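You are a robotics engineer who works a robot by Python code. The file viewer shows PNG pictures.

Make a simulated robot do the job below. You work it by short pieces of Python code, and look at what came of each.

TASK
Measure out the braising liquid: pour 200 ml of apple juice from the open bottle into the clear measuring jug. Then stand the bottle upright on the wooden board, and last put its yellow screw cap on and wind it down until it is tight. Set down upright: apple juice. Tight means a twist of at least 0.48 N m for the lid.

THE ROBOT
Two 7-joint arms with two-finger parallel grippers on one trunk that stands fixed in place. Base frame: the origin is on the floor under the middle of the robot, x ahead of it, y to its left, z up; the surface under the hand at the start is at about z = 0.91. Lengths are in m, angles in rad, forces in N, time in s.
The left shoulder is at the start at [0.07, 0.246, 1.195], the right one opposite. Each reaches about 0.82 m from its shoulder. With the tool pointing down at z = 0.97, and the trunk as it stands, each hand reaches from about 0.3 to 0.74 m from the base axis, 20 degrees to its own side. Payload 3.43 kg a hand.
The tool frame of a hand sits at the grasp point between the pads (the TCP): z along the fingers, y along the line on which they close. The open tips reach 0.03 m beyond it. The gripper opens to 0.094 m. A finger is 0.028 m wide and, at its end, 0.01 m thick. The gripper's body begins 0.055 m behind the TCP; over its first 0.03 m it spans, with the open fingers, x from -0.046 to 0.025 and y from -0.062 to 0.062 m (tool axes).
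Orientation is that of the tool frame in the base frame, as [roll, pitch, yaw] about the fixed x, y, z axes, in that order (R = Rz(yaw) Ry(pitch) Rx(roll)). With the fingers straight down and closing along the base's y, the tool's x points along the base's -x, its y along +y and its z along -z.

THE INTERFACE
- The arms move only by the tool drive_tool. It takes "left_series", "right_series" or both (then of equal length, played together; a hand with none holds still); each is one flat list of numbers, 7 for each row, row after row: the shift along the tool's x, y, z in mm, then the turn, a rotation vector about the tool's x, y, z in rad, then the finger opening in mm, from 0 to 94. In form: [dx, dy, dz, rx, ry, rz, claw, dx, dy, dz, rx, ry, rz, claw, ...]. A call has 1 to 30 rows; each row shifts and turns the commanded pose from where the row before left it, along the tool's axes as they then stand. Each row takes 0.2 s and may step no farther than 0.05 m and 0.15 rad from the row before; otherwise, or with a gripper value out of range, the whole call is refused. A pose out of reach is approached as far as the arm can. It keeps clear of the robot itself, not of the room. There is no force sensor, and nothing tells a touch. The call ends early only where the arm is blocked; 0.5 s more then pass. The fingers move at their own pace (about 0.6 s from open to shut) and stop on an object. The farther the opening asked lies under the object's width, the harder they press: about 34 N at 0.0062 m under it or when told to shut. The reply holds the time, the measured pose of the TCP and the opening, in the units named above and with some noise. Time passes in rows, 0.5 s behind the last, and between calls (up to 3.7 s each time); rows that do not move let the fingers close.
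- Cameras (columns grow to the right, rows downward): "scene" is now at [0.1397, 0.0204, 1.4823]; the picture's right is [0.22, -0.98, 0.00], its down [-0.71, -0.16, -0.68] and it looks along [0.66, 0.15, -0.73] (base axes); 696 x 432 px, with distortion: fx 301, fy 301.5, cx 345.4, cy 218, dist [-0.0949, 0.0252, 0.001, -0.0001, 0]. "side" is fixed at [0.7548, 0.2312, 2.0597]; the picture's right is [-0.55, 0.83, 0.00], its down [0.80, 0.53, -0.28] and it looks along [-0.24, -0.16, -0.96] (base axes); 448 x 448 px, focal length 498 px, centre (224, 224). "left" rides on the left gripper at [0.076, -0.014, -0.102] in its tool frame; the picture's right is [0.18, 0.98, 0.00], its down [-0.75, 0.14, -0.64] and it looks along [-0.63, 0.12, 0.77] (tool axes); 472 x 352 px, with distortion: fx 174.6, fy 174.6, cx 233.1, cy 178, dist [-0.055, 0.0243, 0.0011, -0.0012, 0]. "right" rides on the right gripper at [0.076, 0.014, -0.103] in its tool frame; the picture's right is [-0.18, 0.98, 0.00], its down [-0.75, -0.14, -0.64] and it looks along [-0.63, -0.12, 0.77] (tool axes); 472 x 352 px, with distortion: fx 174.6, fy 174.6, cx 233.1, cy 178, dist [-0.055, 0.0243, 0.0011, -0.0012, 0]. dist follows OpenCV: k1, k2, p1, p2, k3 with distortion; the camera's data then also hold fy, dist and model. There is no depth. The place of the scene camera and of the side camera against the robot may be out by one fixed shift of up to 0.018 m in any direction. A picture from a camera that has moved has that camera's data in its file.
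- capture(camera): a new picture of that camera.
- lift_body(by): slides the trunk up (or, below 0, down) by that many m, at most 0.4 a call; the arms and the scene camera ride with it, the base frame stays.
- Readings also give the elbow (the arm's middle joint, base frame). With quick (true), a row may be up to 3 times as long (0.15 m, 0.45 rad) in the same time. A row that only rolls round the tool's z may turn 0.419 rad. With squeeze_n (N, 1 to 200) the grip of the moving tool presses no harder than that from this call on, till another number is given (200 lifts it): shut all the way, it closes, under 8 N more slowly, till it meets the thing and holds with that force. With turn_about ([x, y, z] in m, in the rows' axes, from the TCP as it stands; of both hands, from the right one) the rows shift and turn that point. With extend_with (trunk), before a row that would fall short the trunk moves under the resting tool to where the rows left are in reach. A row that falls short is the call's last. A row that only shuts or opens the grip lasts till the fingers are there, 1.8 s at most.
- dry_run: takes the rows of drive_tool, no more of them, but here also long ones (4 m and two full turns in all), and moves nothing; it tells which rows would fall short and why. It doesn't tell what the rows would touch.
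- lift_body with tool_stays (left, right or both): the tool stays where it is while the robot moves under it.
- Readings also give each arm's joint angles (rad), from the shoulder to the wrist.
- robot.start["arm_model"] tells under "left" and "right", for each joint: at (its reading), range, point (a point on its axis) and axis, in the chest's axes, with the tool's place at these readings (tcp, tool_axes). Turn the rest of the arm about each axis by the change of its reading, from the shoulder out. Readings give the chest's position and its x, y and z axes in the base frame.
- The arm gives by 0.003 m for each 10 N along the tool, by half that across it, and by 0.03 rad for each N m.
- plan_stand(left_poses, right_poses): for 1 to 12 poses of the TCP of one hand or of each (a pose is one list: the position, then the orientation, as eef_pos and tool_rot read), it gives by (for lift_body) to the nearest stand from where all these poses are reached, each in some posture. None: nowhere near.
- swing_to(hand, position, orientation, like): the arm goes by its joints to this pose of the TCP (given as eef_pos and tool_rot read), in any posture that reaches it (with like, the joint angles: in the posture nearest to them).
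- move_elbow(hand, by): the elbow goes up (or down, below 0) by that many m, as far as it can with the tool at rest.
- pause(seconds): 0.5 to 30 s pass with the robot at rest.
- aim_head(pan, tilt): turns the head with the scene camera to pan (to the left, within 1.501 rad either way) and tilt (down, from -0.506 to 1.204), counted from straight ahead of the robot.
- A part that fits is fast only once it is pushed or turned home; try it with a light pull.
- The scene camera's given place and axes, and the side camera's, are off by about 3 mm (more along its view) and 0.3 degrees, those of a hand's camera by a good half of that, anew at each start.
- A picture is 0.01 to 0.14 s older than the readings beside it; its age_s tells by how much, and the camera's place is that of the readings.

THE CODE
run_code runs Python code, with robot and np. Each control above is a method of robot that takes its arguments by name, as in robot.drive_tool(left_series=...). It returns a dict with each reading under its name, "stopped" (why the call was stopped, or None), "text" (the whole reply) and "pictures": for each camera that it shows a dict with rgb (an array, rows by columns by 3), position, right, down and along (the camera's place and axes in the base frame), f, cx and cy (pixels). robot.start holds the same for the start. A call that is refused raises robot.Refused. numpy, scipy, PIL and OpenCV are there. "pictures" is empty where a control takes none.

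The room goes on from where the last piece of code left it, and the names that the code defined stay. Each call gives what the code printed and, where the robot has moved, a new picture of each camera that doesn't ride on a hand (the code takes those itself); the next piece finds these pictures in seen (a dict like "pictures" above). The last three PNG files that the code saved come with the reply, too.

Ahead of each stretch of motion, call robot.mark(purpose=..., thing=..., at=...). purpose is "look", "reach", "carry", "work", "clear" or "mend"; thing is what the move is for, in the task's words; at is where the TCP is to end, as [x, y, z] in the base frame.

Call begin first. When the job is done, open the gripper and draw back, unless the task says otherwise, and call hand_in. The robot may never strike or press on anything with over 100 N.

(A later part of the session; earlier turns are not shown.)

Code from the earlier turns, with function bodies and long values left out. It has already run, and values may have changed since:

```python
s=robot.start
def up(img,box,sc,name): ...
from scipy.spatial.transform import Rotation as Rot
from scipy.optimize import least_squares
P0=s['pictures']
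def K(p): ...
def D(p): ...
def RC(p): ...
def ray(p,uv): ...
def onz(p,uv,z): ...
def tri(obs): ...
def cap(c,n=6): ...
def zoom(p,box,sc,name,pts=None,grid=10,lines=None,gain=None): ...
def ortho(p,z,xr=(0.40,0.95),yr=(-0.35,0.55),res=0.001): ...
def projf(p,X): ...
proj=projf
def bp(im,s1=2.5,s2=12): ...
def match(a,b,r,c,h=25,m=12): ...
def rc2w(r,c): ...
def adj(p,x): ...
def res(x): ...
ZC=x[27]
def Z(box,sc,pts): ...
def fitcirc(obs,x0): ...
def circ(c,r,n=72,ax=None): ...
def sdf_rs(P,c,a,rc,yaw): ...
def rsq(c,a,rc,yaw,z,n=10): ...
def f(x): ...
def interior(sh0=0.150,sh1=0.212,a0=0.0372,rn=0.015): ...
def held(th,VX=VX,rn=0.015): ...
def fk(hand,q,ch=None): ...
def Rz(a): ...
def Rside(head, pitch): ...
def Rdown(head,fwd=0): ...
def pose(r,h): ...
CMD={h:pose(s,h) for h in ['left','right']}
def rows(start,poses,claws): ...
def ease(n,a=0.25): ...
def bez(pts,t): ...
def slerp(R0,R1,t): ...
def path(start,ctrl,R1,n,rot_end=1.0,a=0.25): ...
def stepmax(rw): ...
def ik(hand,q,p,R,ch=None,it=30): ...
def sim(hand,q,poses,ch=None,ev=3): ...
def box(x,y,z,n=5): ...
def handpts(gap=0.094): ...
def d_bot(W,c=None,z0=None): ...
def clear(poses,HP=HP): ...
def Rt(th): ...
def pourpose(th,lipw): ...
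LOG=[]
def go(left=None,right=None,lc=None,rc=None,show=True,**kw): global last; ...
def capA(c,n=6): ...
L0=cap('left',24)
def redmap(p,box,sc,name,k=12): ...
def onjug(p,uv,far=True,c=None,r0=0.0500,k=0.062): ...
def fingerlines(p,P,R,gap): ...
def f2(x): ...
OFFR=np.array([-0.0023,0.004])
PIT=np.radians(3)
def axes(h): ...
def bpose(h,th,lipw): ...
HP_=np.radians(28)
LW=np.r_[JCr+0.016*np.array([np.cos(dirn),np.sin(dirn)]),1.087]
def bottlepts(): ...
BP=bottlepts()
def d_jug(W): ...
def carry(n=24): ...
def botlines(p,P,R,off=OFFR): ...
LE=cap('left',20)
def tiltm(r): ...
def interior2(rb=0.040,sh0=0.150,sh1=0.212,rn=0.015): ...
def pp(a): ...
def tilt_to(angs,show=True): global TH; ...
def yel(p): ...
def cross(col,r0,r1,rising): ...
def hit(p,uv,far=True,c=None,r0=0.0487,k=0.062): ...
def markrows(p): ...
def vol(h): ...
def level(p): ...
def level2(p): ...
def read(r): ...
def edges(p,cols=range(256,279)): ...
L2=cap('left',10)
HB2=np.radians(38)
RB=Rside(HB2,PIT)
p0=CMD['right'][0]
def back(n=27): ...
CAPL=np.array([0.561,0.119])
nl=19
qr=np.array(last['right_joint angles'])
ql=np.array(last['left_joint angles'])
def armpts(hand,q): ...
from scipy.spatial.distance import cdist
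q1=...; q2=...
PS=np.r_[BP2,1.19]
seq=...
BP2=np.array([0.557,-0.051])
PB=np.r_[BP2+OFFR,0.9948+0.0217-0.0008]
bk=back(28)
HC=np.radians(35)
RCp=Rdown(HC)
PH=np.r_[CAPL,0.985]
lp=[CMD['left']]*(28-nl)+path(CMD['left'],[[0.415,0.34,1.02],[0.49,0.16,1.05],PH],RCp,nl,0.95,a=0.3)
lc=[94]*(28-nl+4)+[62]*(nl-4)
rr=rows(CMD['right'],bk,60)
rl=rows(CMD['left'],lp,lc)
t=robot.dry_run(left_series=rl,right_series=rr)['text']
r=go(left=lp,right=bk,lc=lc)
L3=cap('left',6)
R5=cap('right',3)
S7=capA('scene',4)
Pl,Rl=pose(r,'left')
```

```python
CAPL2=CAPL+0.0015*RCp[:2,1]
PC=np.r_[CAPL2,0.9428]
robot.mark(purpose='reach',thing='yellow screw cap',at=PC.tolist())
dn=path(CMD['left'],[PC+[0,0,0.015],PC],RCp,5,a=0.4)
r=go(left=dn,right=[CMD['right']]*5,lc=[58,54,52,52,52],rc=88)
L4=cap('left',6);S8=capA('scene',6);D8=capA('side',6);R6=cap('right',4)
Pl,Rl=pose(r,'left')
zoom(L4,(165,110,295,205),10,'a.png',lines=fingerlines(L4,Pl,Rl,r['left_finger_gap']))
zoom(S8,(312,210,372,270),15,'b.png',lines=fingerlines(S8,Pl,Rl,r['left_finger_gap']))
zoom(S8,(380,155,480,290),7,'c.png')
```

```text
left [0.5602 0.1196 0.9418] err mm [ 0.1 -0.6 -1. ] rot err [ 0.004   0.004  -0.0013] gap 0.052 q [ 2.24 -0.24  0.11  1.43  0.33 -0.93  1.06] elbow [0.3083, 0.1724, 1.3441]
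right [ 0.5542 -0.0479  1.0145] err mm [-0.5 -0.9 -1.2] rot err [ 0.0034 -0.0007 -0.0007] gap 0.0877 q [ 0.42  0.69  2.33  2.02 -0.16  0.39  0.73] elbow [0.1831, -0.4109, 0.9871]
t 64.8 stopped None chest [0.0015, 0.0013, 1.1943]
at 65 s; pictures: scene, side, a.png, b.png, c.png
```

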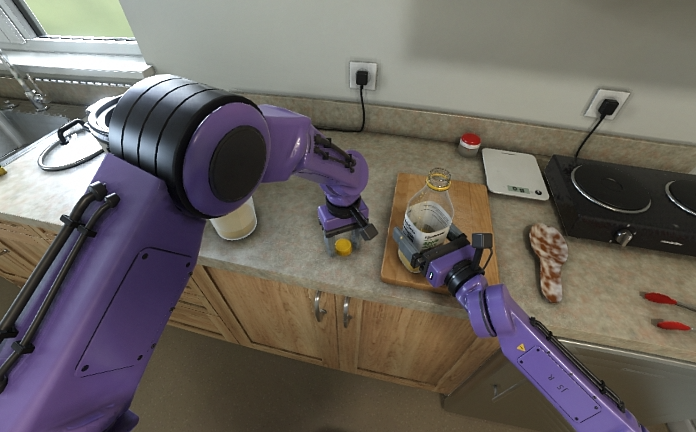

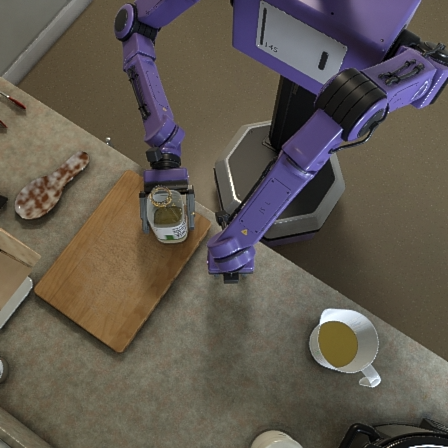

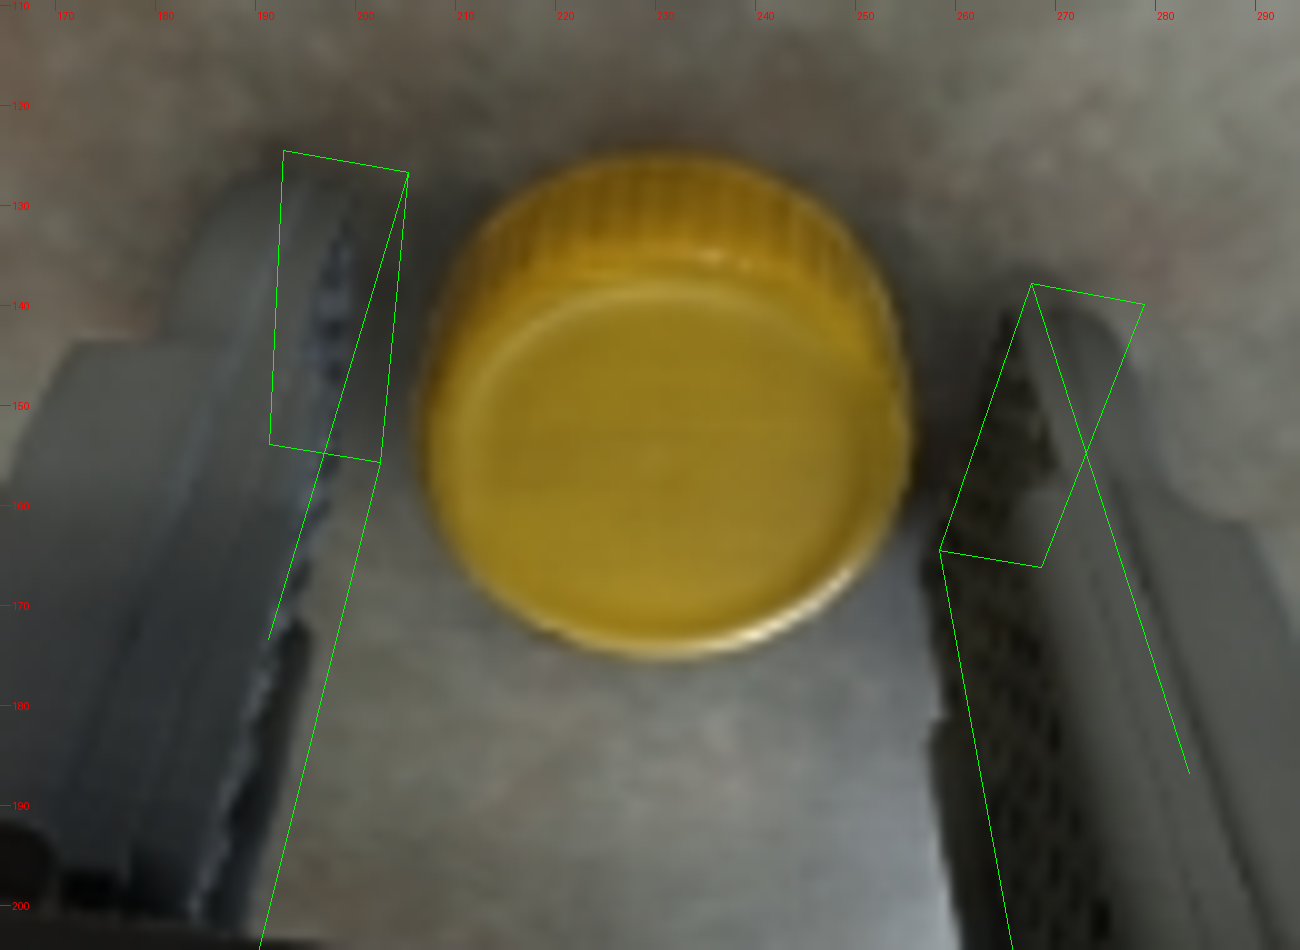

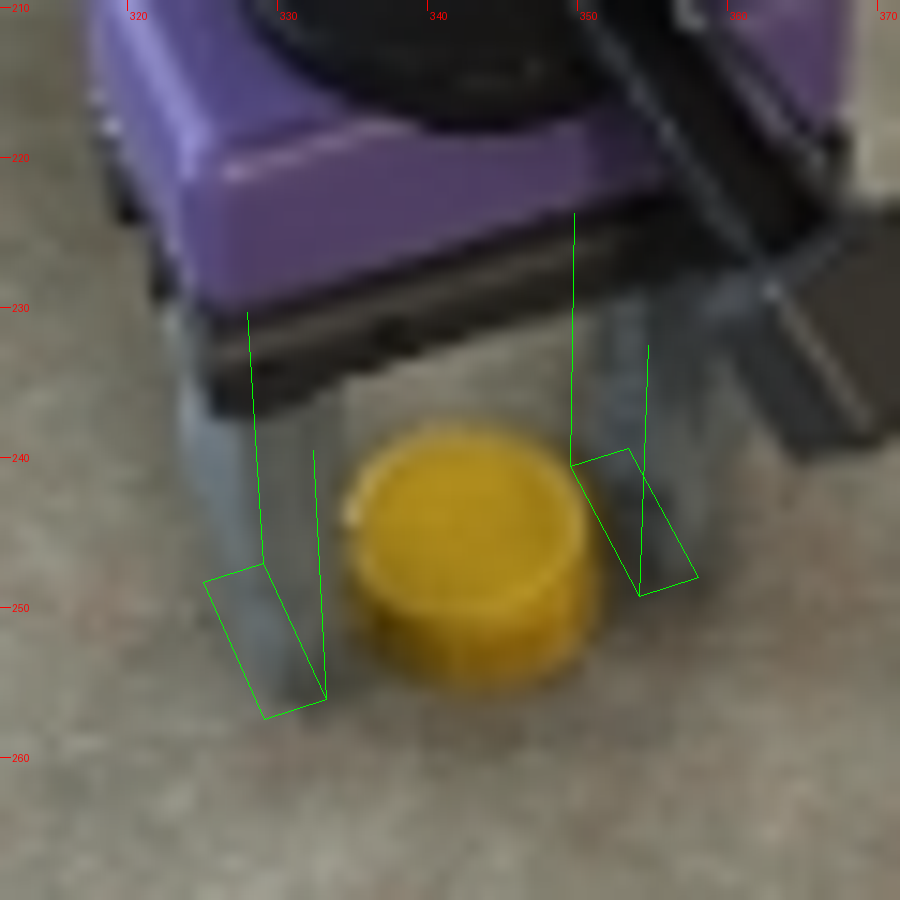

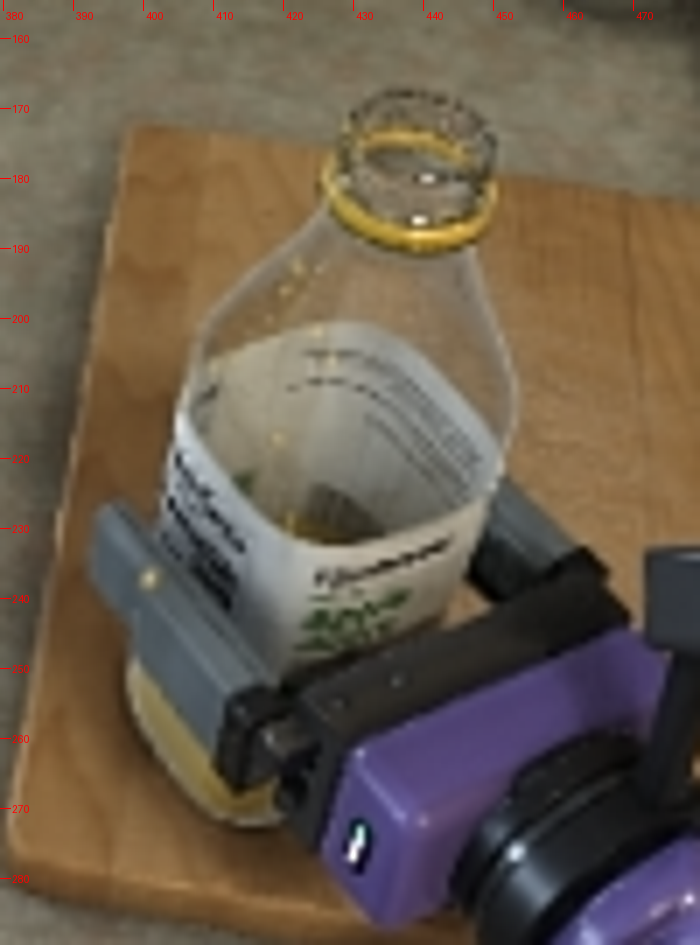

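```python
prs=[(P0['left'],pose(s,'left')),(L0,pose(LOG[0],'left')),(LE,pose(LOG[3],'left')),(L3,pose(LOG[-2],'left')),(L4,pose(LOG[-1],'left')),(L2,pose(LOG[-3],'left'))]
TC=[R.T@(p['position']-P) for p,(P,R) in prs]; print(np.array(TC))
TCm=np.mean(TC,0); RCm=Rot.from_matrix([RC(p)@R for p,(P,R) in prs]).mean().as_matrix(); print(TCm,RCm)
def toolfrom(p):
    R=RC(p).T@RCm; return np.array(p['position'])-R@TCm,R
for p in (L3,L4): 
    P,R=toolfrom(p);print(P,Rot.from_matrix(R@RCp.T).as_rotvec())
top3=Z((205,100),18,[(140,580),(170,730),(260,850),(380,905),(490,920),(620,895),(750,815),(820,700),(846,590)])
top4=Z((165,110),10,[(420,450),(450,550),(540,627),(660,660),(760,642),(850,580),(900,500),(913,430)])
bot3=Z((205,100),18,[(220,280),(340,180),(480,143),(620,178),(750,275)])
bot4=Z((165,110),10,[(480,235),(560,172),(660,150),(760,170),(850,232)])
def f(x):
    r=[]
    for p,t,b in((L3,top3,bot3),(L4,top4,bot4)):
        r+=[np.hypot(*(onz(p,q,x[2])[:2]-x[:2]))-x[4] for q in t]+[np.hypot(*(onz(p,q,x[3])[:2]-x[:2]))-x[4]-0.0004 for q in b]
    return np.array(r)
so=least_squares(f,[.56,.119,.924,.909,.02]);print(so.x,np.std(so.fun))
dm=tri([(L3,(231.4,132.7)),(L4,(230.8,155.3))]);print(dm)
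P,R=toolfrom(L4);print('cap in tool',R.T@(np.r_[so.x[:2],so.x[2]]-P),R.T@(dm[0]-P))
zoom(S8,(415,158,462,200),22,'a.png');zoom(D8,(140,180,200,250),14,'b.png')
```

```text
[[ 0.0757 -0.015  -0.1017]
 [ 0.0745 -0.014  -0.1012]
 [ 0.0744 -0.014  -0.1013]
 [ 0.0768 -0.0151 -0.1024]
 [ 0.0752 -0.0148 -0.1027]
 [ 0.0744 -0.0141 -0.1013]]
[ 0.0752 -0.0145 -0.1018] [[ 0.1847  0.9828  0.0005]
 [-0.7531  0.1419 -0.6424]
 [-0.6314  0.1183  0.7663]]
[0.5594 0.1174 0.985 ] [ 0.0049  0.0013 -0.0005]
[0.5605 0.1195 0.9429] [0.0043 0.0014 0.0012]
[0.5577 0.1137 0.9355 0.921  0.0183] 0.0003354296275486408
(array([0.557 , 0.1127, 0.9362]), [array([0.22, 0.01]), array([-0.28, -0.01])])
cap in tool [ 0.0056 -0.0032  0.0074] [ 0.0068 -0.0036  0.0066]
at 65 s; pictures: a.png, b.png
```

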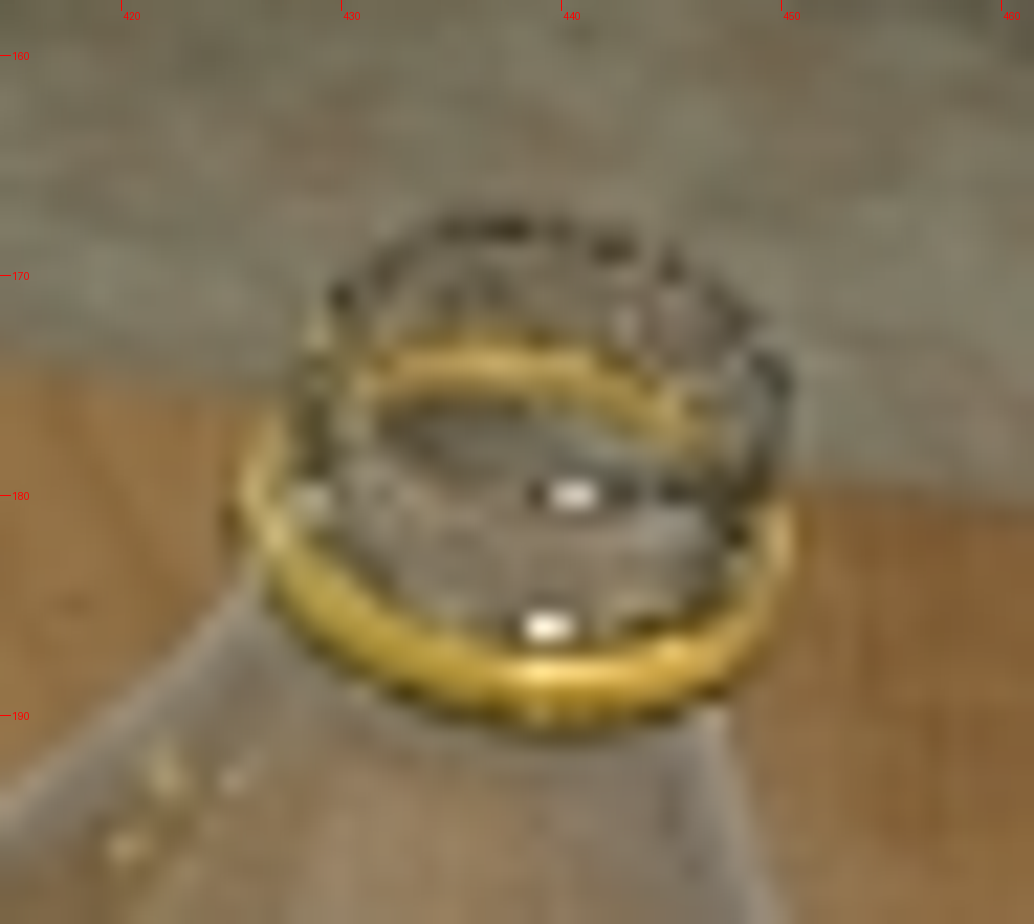

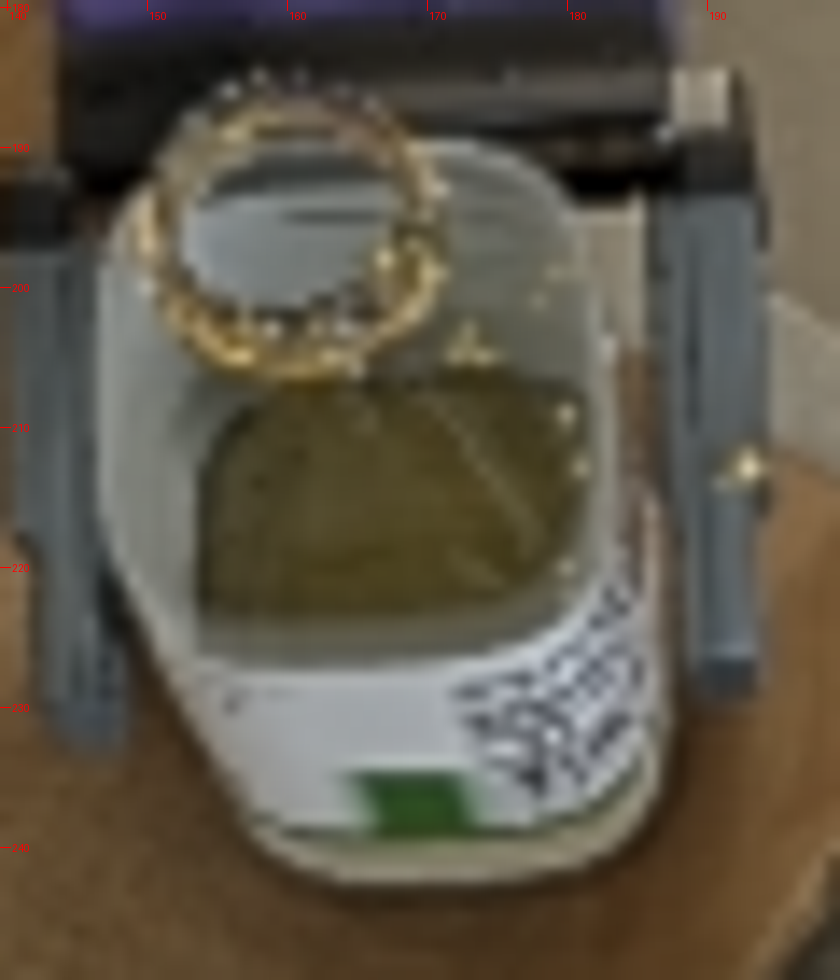

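```python
r=go(left=[CMD['left']],lc=25)
L5=cap('left',6);S9=capA('scene',4)
def capfit(p,box,sc,pts,z): return None
ringw=fitcirc([(S8,Z((415,158),22,[(243,490),(270,580),(350,660),(450,710),(560,722),(690,700),(770,630),(793,540),(400,355),(500,340),(620,370)])),
 (D8,Z((140,180),14,[(138,235),(155,305),(215,360),(290,380),(370,360),(430,305),(447,240),(420,160),(350,108),(280,100),(190,140)]))],[.557,-.05,1.15,.02]);print('ring',ringw)
for q in Z((415,158),22,[(500,222),(600,235),(700,275),(775,350),(340,290),(420,237)]):
    g=least_squares(lambda z:np.hypot(*(onz(S8,q,z[0])[:2]-ringw[0][:2]))-0.0172,[1.165]);print(g.x,end='')
print()
NK=ringw[0][:2]+np.array([-0.0013,0.003])
PS=np.r_[NK,1.215]
for hd in (90,105,120):
    cpth=path(CMD['left'],[PC+[0,0,0.17],np.r_[CAPL2+[0,-0.02],1.26],PS+[0,0.02,0.035],PS],Rdown(np.radians(hd)),16)
    print(hd,stepmax(rows(CMD['left'],cpth,25)),robot.dry_run(left_series=rows(CMD['left'],cpth,25))['text'][:300])
for hd,n in((100,5),(100,6),(100,7),(100,8)):
    cpth=path(CMD['left'],[PC+[0,0,0.17],np.r_[CAPL2+[0,-0.02],1.26],PS+[0,0.02,0.035],PS],Rdown(np.radians(hd)),16)
    sq=cpth+[(np.r_[NK,1.192],Rdown(np.radians(hd)))]+[(np.r_[NK,1.19],Rdown(np.radians(hd-45*k))) for k in range(1,n+1)]
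    try: print(hd,n,robot.dry_run(left_series=rows(CMD['left'],sq,25))['text'][:300])
    except Exception as e: print(e)
zoom(L5,(165,110,295,205),10,'a.png')
```

```text
left [0.5604 0.1195 0.9417] err mm [ 0.3 -0.7 -1.1] rot err [ 0.004   0.004  -0.0013] gap 0.0394 q [ 2.24 -0.24  0.11  1.43  0.33 -0.93  1.06] elbow [0.3083, 0.1724, 1.3441]
t 65.4 stopped None chest [0.0015, 0.0013, 1.1943]
ring (array([ 0.5574, -0.0509,  1.1483,  0.0213]), np.float64(0.0009158756631883401))
[1.1641][1.1641][1.1643][1.1643][1.1636][1.1638]
90 (np.float64(46.4), np.float64(0.075)) every row is in reach
105 (np.float64(46.4), np.float64(0.095)) left hand would fall short: row 14, 15 (row 14: the arm would meet the robot's body; short by 0.009 m and 0.052 rad; another posture of the arm reaches the last pose; with extend_with the robot looks for a place from which the rows are in reach)
120 (np.float64(46.4), np.float64(0.116)) left hand would fall short: row 13, 14, 15 (row 13: the arm would meet the robot's body; short by 0.016 m and 0.105 rad; another posture of the arm reaches the last pose; with extend_with the robot looks for a place from which the rows are in reach)
100 5 every row is in reach
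100 6 every row is in reach
100 7 every row is in reach
100 8 every row is in reach
at 65 s; pictures: scene, side, a.png
```

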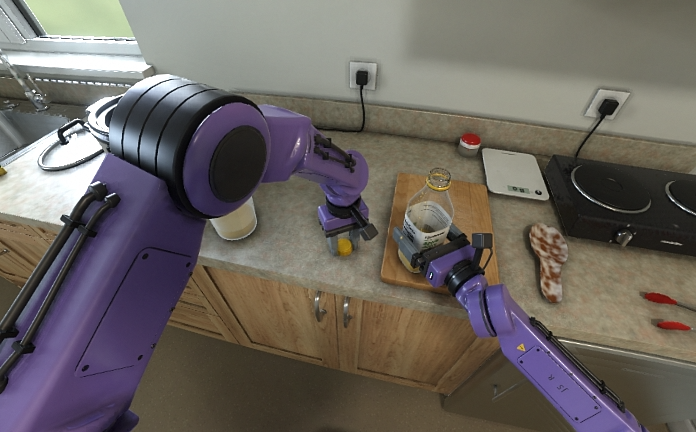

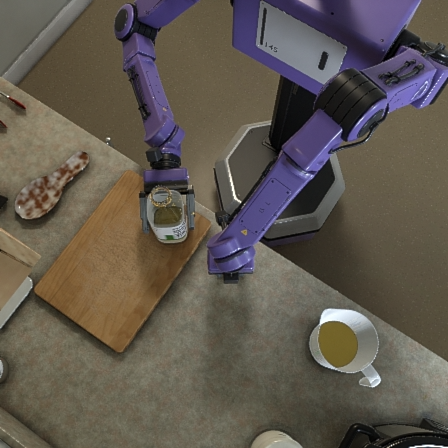

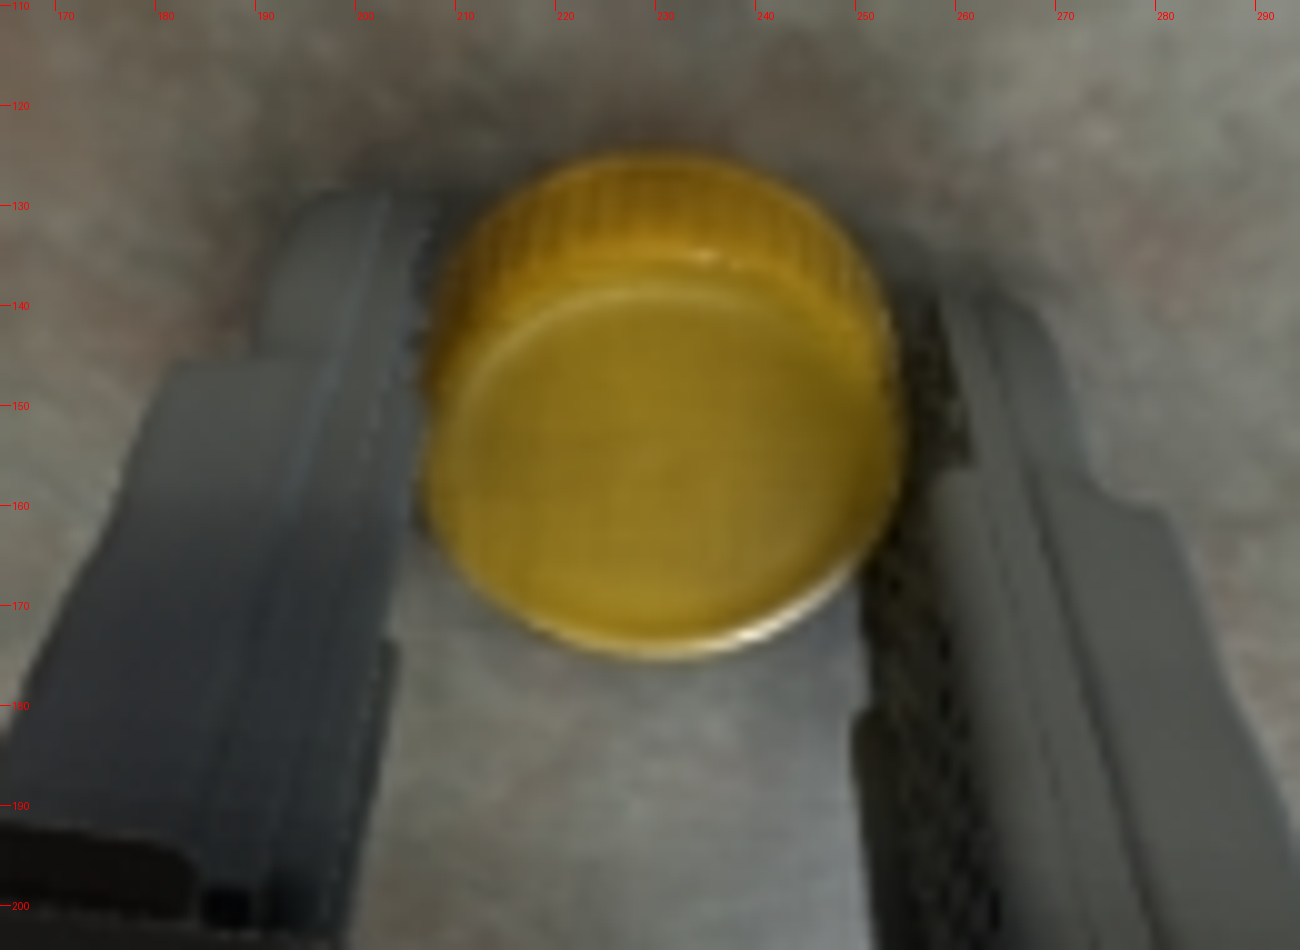

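```python
HS=np.radians(95); PS=np.r_[NK,1.211]
cpth=path(CMD['left'],[PC+[0,0,0.17],np.r_[CAPL2+[0,-0.02],1.255],PS+[0,0.02,0.03],PS],Rdown(HS),20,a=0.3)
capp=np.vstack([circ([0,0,z],.02,12) for z in(.016,.033)])
Wb=np.vstack([handpts(.078),BP])@RB.T+PB
print('clear',[round(cdist(np.vstack([handpts(.04),capp])@R.T+p,Wb).min(),3) for p,R in cpth])
rl=rows(CMD['left'],cpth,25);t=robot.dry_run(left_series=rl)['text'];print(t,stepmax(rl));assert t.startswith('every row')
robot.mark(purpose='carry',thing='yellow screw cap',at=PS.tolist())
r=go(left=cpth,right=[CMD['right']]*20,lc=25,rc=[88]*13+[60]*7)
L6=cap('left',8);S10=capA('scene',8);D10=capA('side',3);R7=cap('right',3)
print(toolfrom(L6)[0],[l for l in r['text'].split('\n') if 'allow' in l])
zoom(L6,(175,80,290,190),9,'a.png')
zoom(S10,(410,125,475,200),14,'b.png')
zoom(L6,(0,0,472,352),2,'c.png',grid=50)
```

```text
clear [np.float64(0.032), np.float64(0.039), np.float64(0.046), np.float64(0.051), np.float64(0.055), np.float64(0.049), np.float64(0.054), np.float64(0.072), np.float64(0.081), np.float64(0.071), np.float64(0.061), np.float64(0.047), np.float64(0.036), np.float64(0.03), np.float64(0.028), np.float64(0.024), np.float64(0.02), np.float64(0.016), np.float64(0.014), np.float64(0.012)]
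every row is in reach (np.float64(37.1), np.float64(0.069))
left [ 0.556  -0.0482  1.2101] err mm [-0.1 -0.3 -0.9] rot err [ 0.0026  0.0048 -0.0045] gap 0.0394 q [ 2.32 -0.29  0.66  0.72  0.34 -1.96  2.94] elbow [0.2869, 0.1468, 1.3619]
right [ 0.5543 -0.0468  1.0162] err mm [-0.4  0.2  0.5] rot err [ 0.0036 -0.0005 -0.0027] gap 0.0777 q [ 0.41  0.69  2.33  2.02 -0.16  0.39  0.73] elbow [0.1846, -0.4124, 0.9877]
t 70.2 stopped None chest [0.0003, -0.0008, 1.1963]
[ 0.5553 -0.0509  1.21  ] ["left joints allow a turn about the tool's z of: [6.283, 0.0]", "right joints allow a turn about the tool's z of: [2.793, -5.76]"]
at 70 s; pictures: scene, side, a.png, b.png, c.png
```

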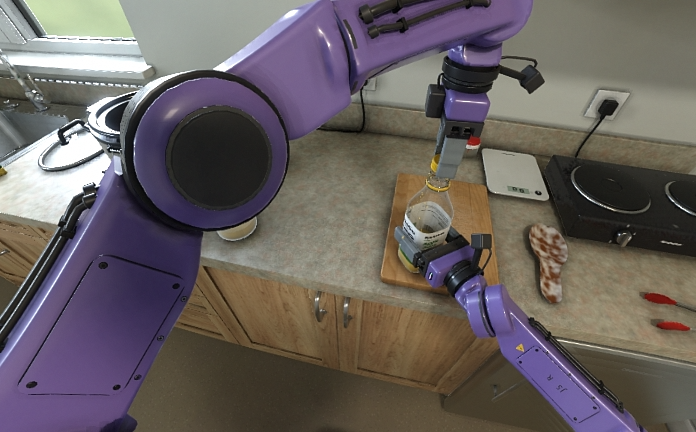

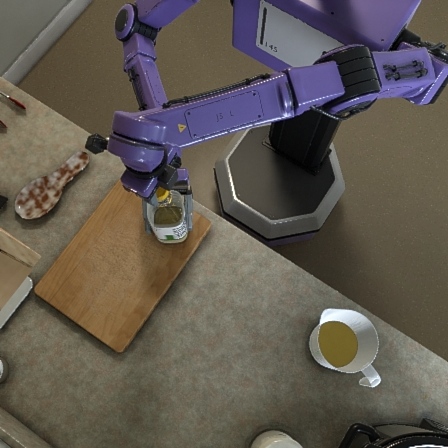

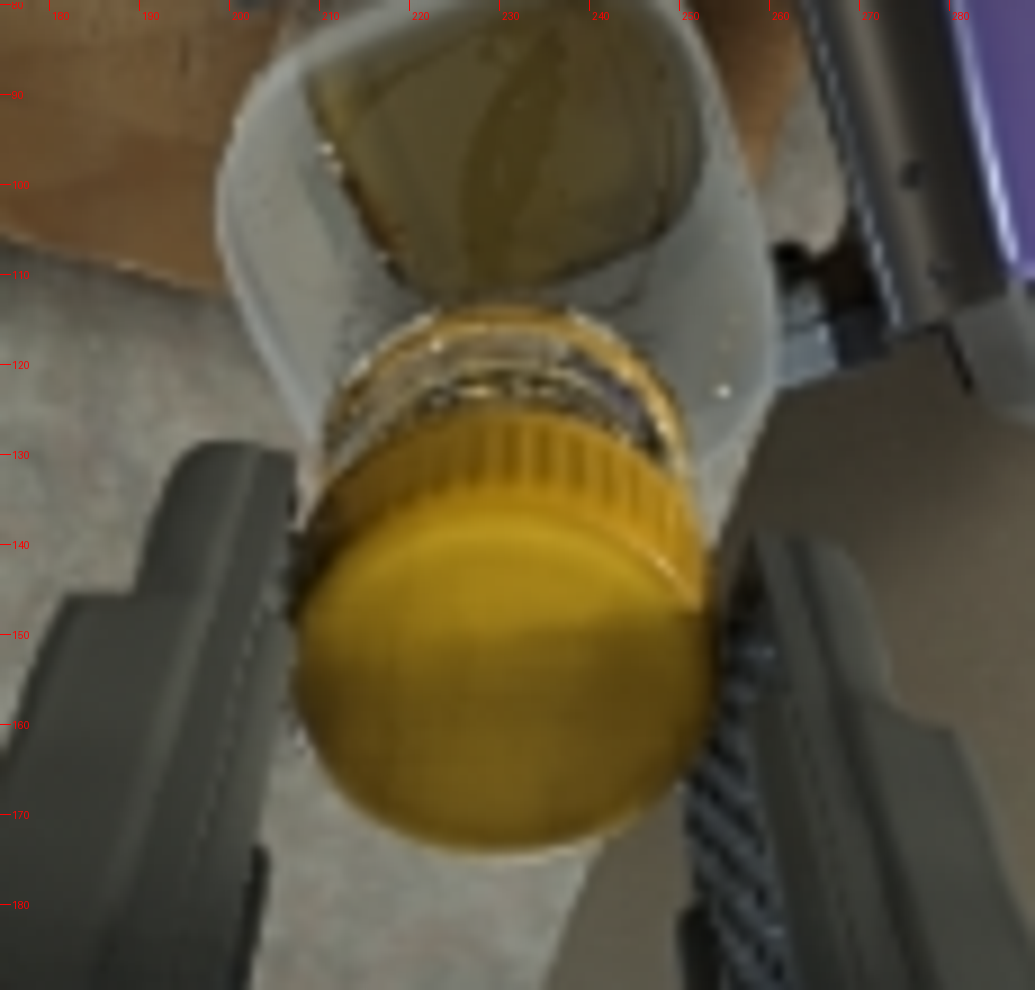

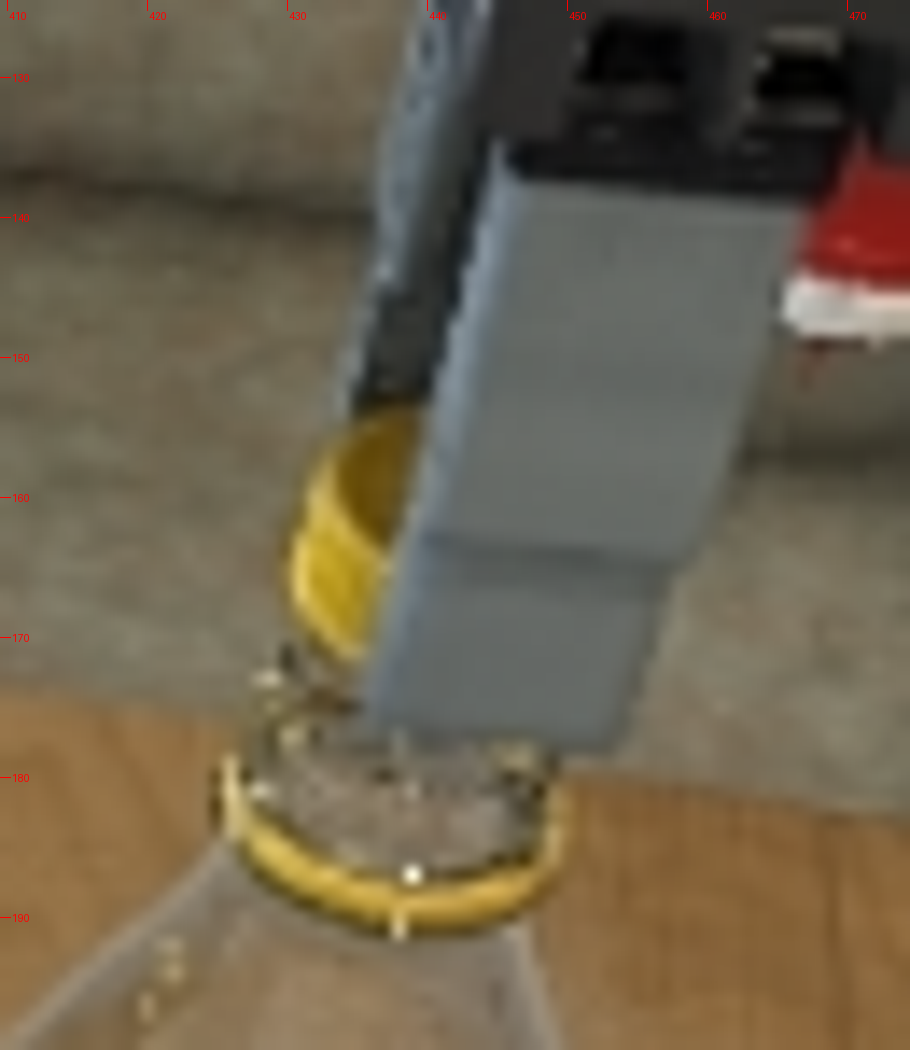

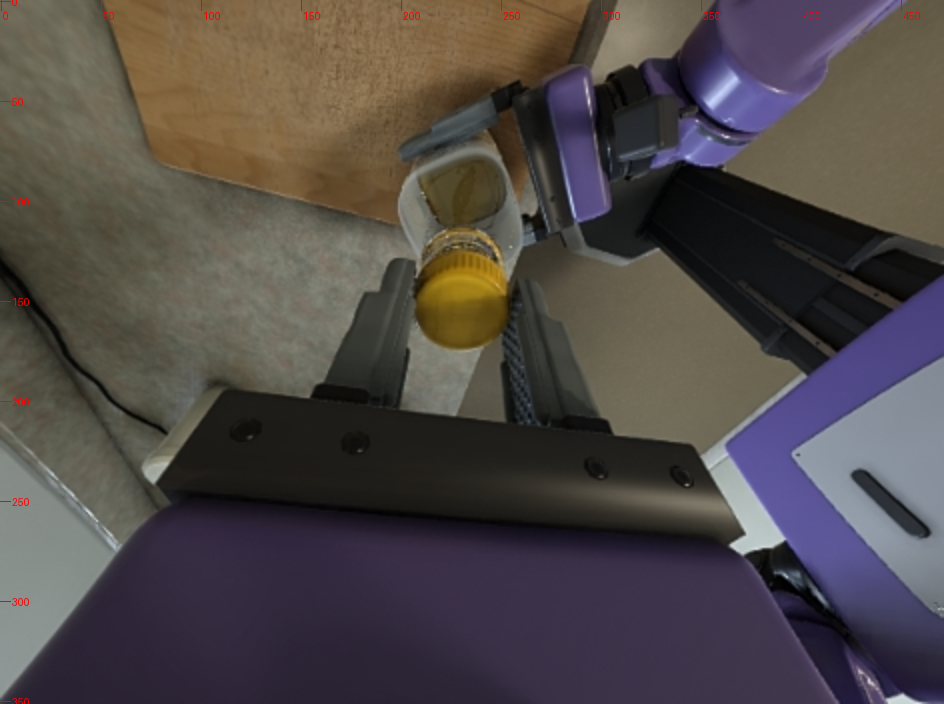

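```python
zoom(L6,(200,106,260,180),16,'a.png',gain=(30,210))
zoom(S10,(420,148,460,196),24,'b.png')
zoom(D10,(148,180,182,214),26,'c.png')
```

```text
at 70 s; pictures: a.png, b.png, c.png
```

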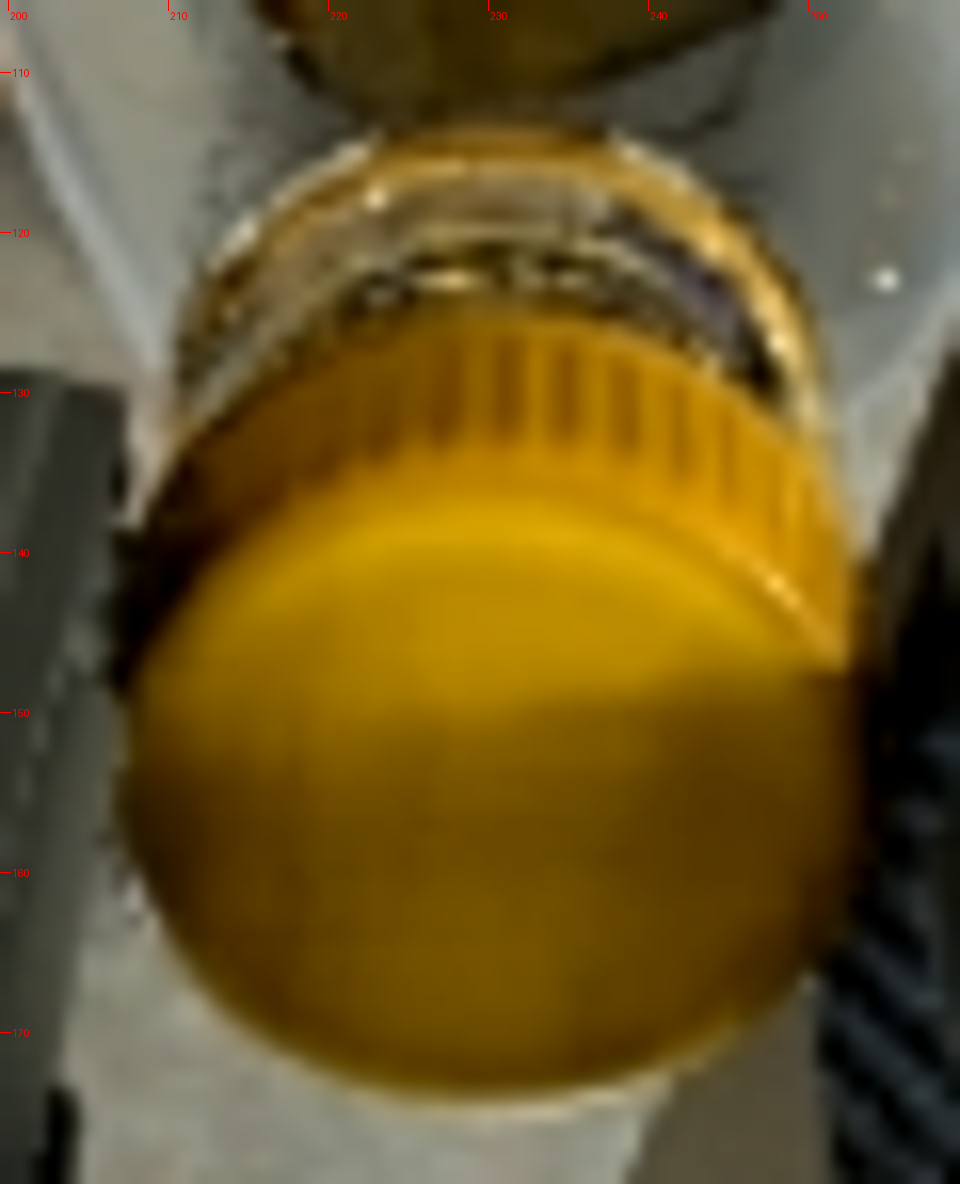

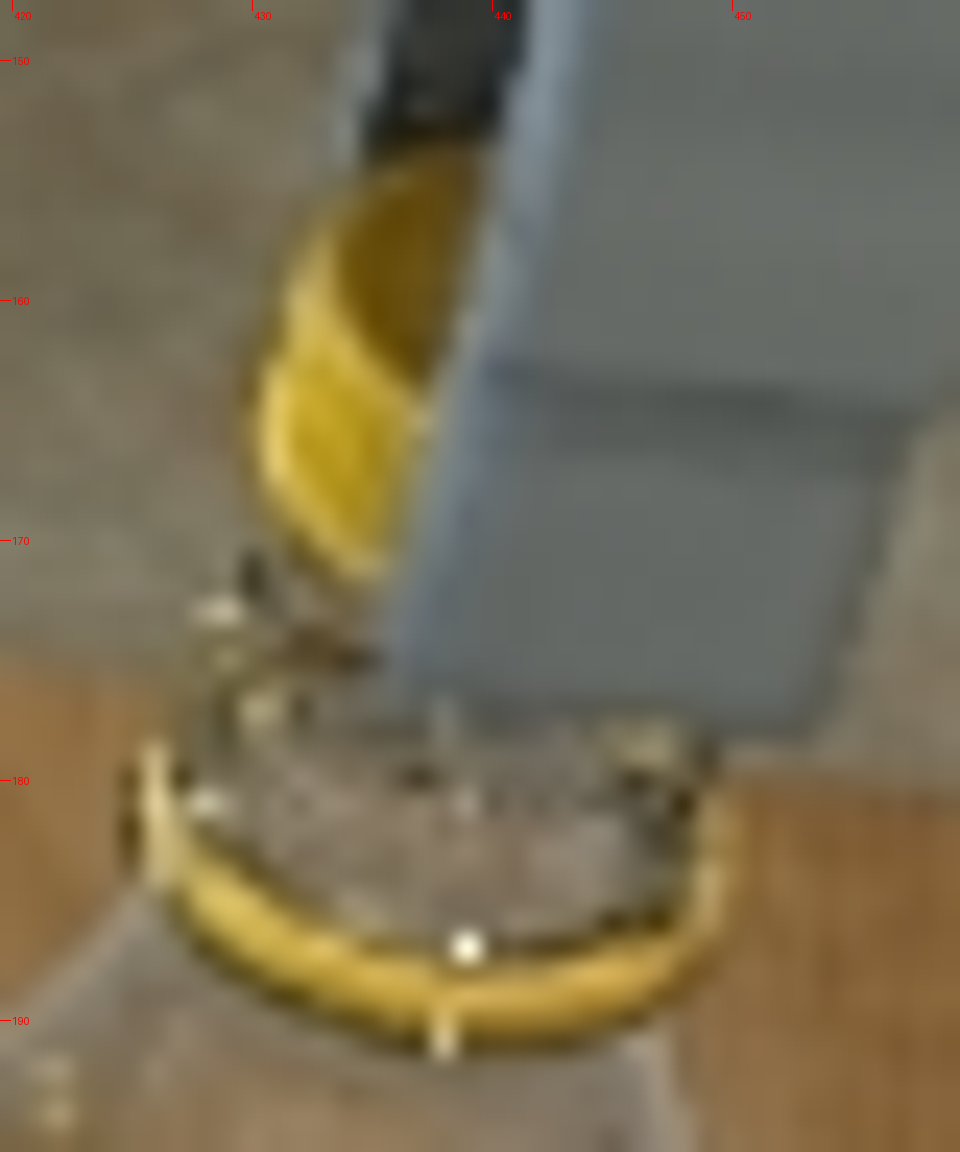

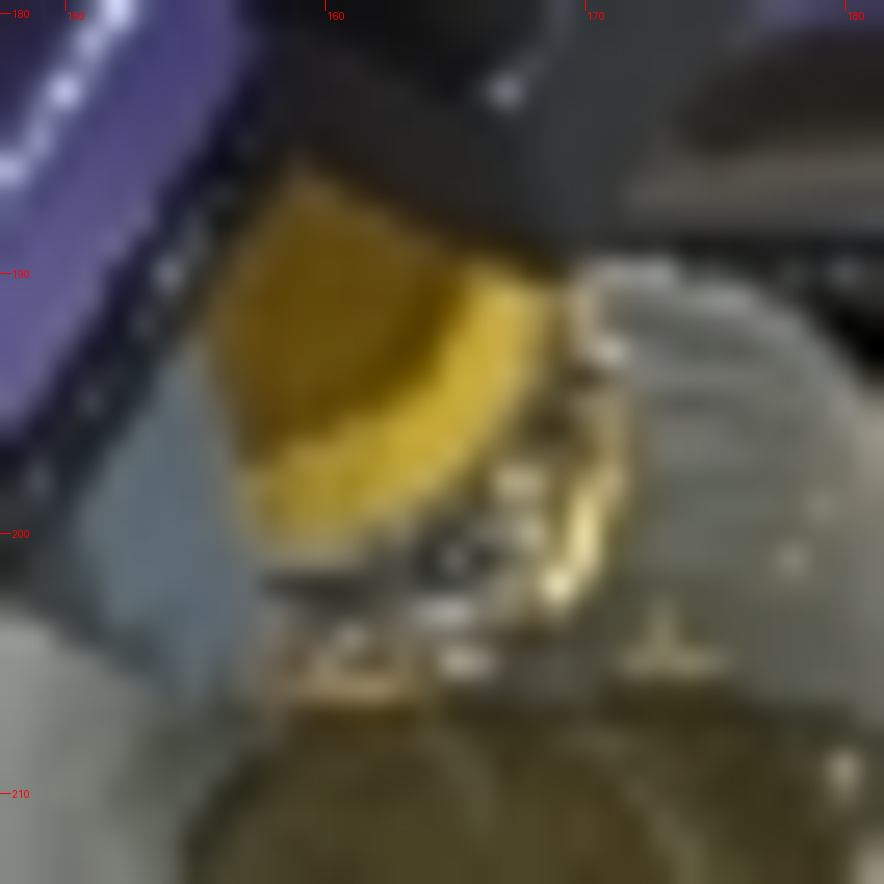

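```python
bL=(200,106);bS=(420,148);bD=(148,180)
rgL=Z(bL,16,[(172,370),(200,270),(290,180),(400,130),(490,122),(600,130),(700,185),(790,280),(830,380)])
cbL=Z((165,110),10,[(475,230),(555,170),(655,148),(755,168),(845,230)])
ctL=Z(bL,16,[(115,800),(160,940),(260,1050),(370,1097),(490,1110),(620,1095),(730,1045),(830,950),(868,800)])
rgS=Z(bS,24,[(135,810),(143,870),(200,950),(300,1010),(400,1037),(500,1043),(600,1030),(690,975),(732,890)])
cbS=Z(bS,24,[(253,440),(275,510),(330,570),(375,595)]);ctS=Z(bS,24,[(285,270),(320,205),(380,160),(470,135)])
cbD=Z(bD,26,[(555,300),(535,385),(480,465),(400,530),(300,560)]);rgD=Z(bD,26,[(635,420),(620,520),(575,605),(400,700),(320,708)])
def cr(p,pts,c,z,rad,w): return [(np.hypot(*(onz(p,q,z)[:2]-c))-rad)/w for q in pts]
def f(x):
    rc_,rz,rr_,cc,cz,ch,crr=x[:2],x[2],x[3],x[4:6],x[6],x[7],x[8]
    Lq=adj(L6,np.r_[x[9:12],0,0,0]); Dq=adj(D10,np.r_[x[12:14],0,0,0,0])
    return np.array(cr(Lq,rgL,rc_,rz,rr_,.0003)+cr(Lq,cbL,cc,cz,crr,.0003)+cr(Lq,ctL,cc,cz+ch,crr-.0003,.0003)+cr(S10,rgS,rc_,rz,rr_,.0005)+cr(S10,cbS,cc,cz,crr,.0005)+cr(S10,ctS,cc,cz+ch,crr-.0003,.0005)+cr(Dq,cbD,cc,cz,crr,.0008)+cr(Dq,rgD,rc_,rz,rr_,.0008)+list(x[9:12]/.003)+list(x[12:14]/.0015)+[(rz-1.147)/.002,(crr-.020)/.0003])
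so=least_squares(f,[.557,-.051,1.147,.021,.557,-.051,1.177,.015,.02,0,0,0,0,0],x_scale=.001);x=so.x;cov=np.linalg.inv(so.jac.T@so.jac)
print(x,np.std(so.fun)); Dm=np.zeros((3,14));Dm[0,[4,0]]=1,-1;Dm[1,[5,1]]=1,-1;Dm[2,[6,2]]=1,-1
print('cap - ring',Dm@x*1000,'+-',np.sqrt(np.diag(Dm@cov@Dm.T))*1000)
Lq=adj(L6,np.r_[x[9:12],0,0,0])
# tool frame from the fingertips in the left picture (gap .0394+.0022)
Pt,Rt_=toolfrom(Lq)
ft=[((207.2,129.7),(.014,-.0208,.03)),((258.3,138.8),(.014,.0208,.03))]
for q,X in ft: print('tip resid px',proj(Lq,Pt+Rt_@np.array(X))[0]-q)
print('cap bottom in tool',Rt_.T@(np.r_[x[4:7]]-Pt))
zoom(S10,(420,148,460,196),20,'a.png',lines=[(proj(S10,circ([*x[:3]],x[3])),(255,0,0)),(proj(S10,circ([*x[4:7]],x[8])),(0,255,0)),(proj(S10,circ([*x[4:6],x[6]+x[7]],x[8])),(0,255,0))])
# near finger's outer face in the scene picture
Rc=CMD['left'][1]
fo_=Z(bS,24,[(455,718),(815,735),(510,370),(915,415)])
print([ (Rc.T@( (lambda d,o:o+d*((np.r_[x[4:7]]+Rc[:,1]*0.0308-o)@Rc[:,1])/(d@Rc[:,1]))(ray(S10,q),np.array(S10['position']))-np.r_[x[4:7]])*1000).round(1) for q in fo_[:2]],Rc[:,1])
```

```text
[ 0.5565 -0.0503  1.1476  0.021   0.5572 -0.0525  1.1792  0.0147  0.0201 -0.0005 -0.0025  0.0016 -0.0001 -0.0007] 0.9273286815565818
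cap - ring [ 0.7123 -2.2074 31.5668] +- [0.1841 0.1904 0.441 ]
tip resid px [ 4.0736 -1.0555]
tip resid px [ 3.1103 -1.3493]
cap bottom in tool [-0.0007 -0.0027  0.0324]
[array([-9.9, 30.8, -3.5]), array([12.7, 30.8, -4.8])] [-0.9962 -0.0872 -0.    ]
at 70 s; pictures: a.png
```

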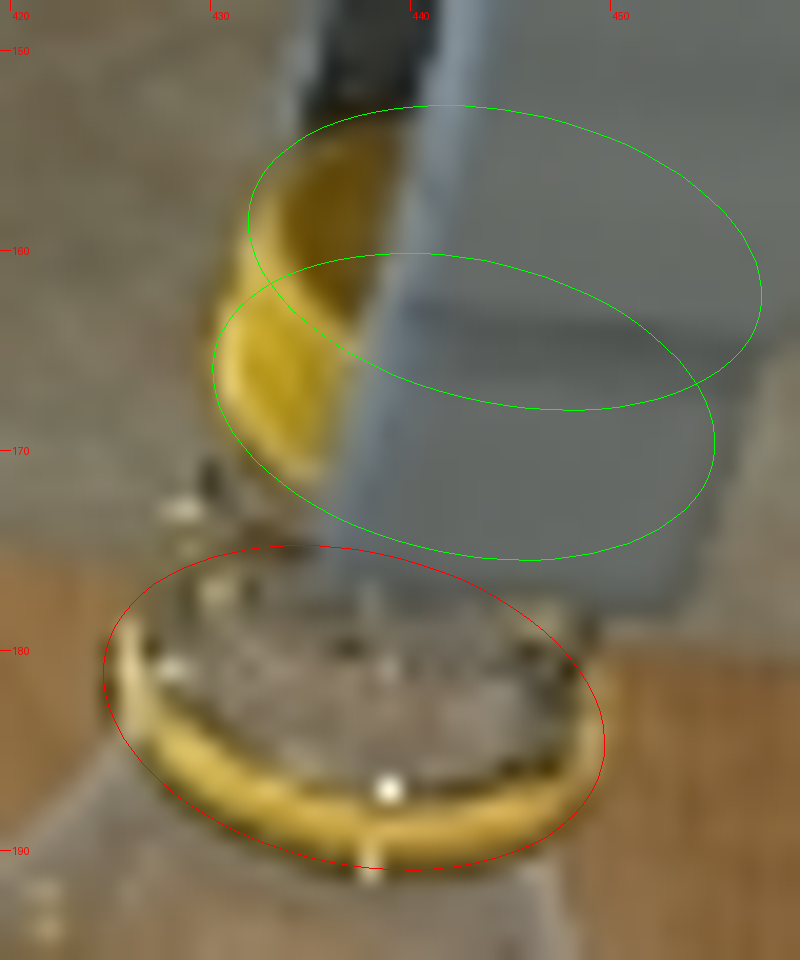

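```python
AX=PS[:2]+np.array([-0.0007,0.0021]); RS=Rdown(HS)
robot.mark(purpose='carry',thing='yellow screw cap',at=[*AX,1.186])
Zh=PS[2]
r=go(left=[(np.r_[AX,Zh-d],RS) for d in (0.003,0.008,0.012,0.015,0.018)])
L7=cap('left',6);S11=capA('scene',6)
print(toolfrom(L7)[0])
zoom(L7,(200,106,260,180),14,'a.png',gain=(30,210))
zoom(S11,(420,148,460,196),20,'b.png')
```

```text
left [ 0.5546 -0.0458  1.1926] err mm [-0.8 -0.  -0.4] rot err [ 0.0026  0.0048 -0.0025] gap 0.0394 q [ 2.33 -0.27  0.65  0.81  0.3  -1.86  2.9 ] elbow [0.284, 0.1537, 1.367]
t 71.6 stopped None chest [0.0002, -0.0009, 1.1963]
[ 0.5543 -0.0479  1.193 ]
at 72 s; pictures: scene, side, a.png, b.png
```

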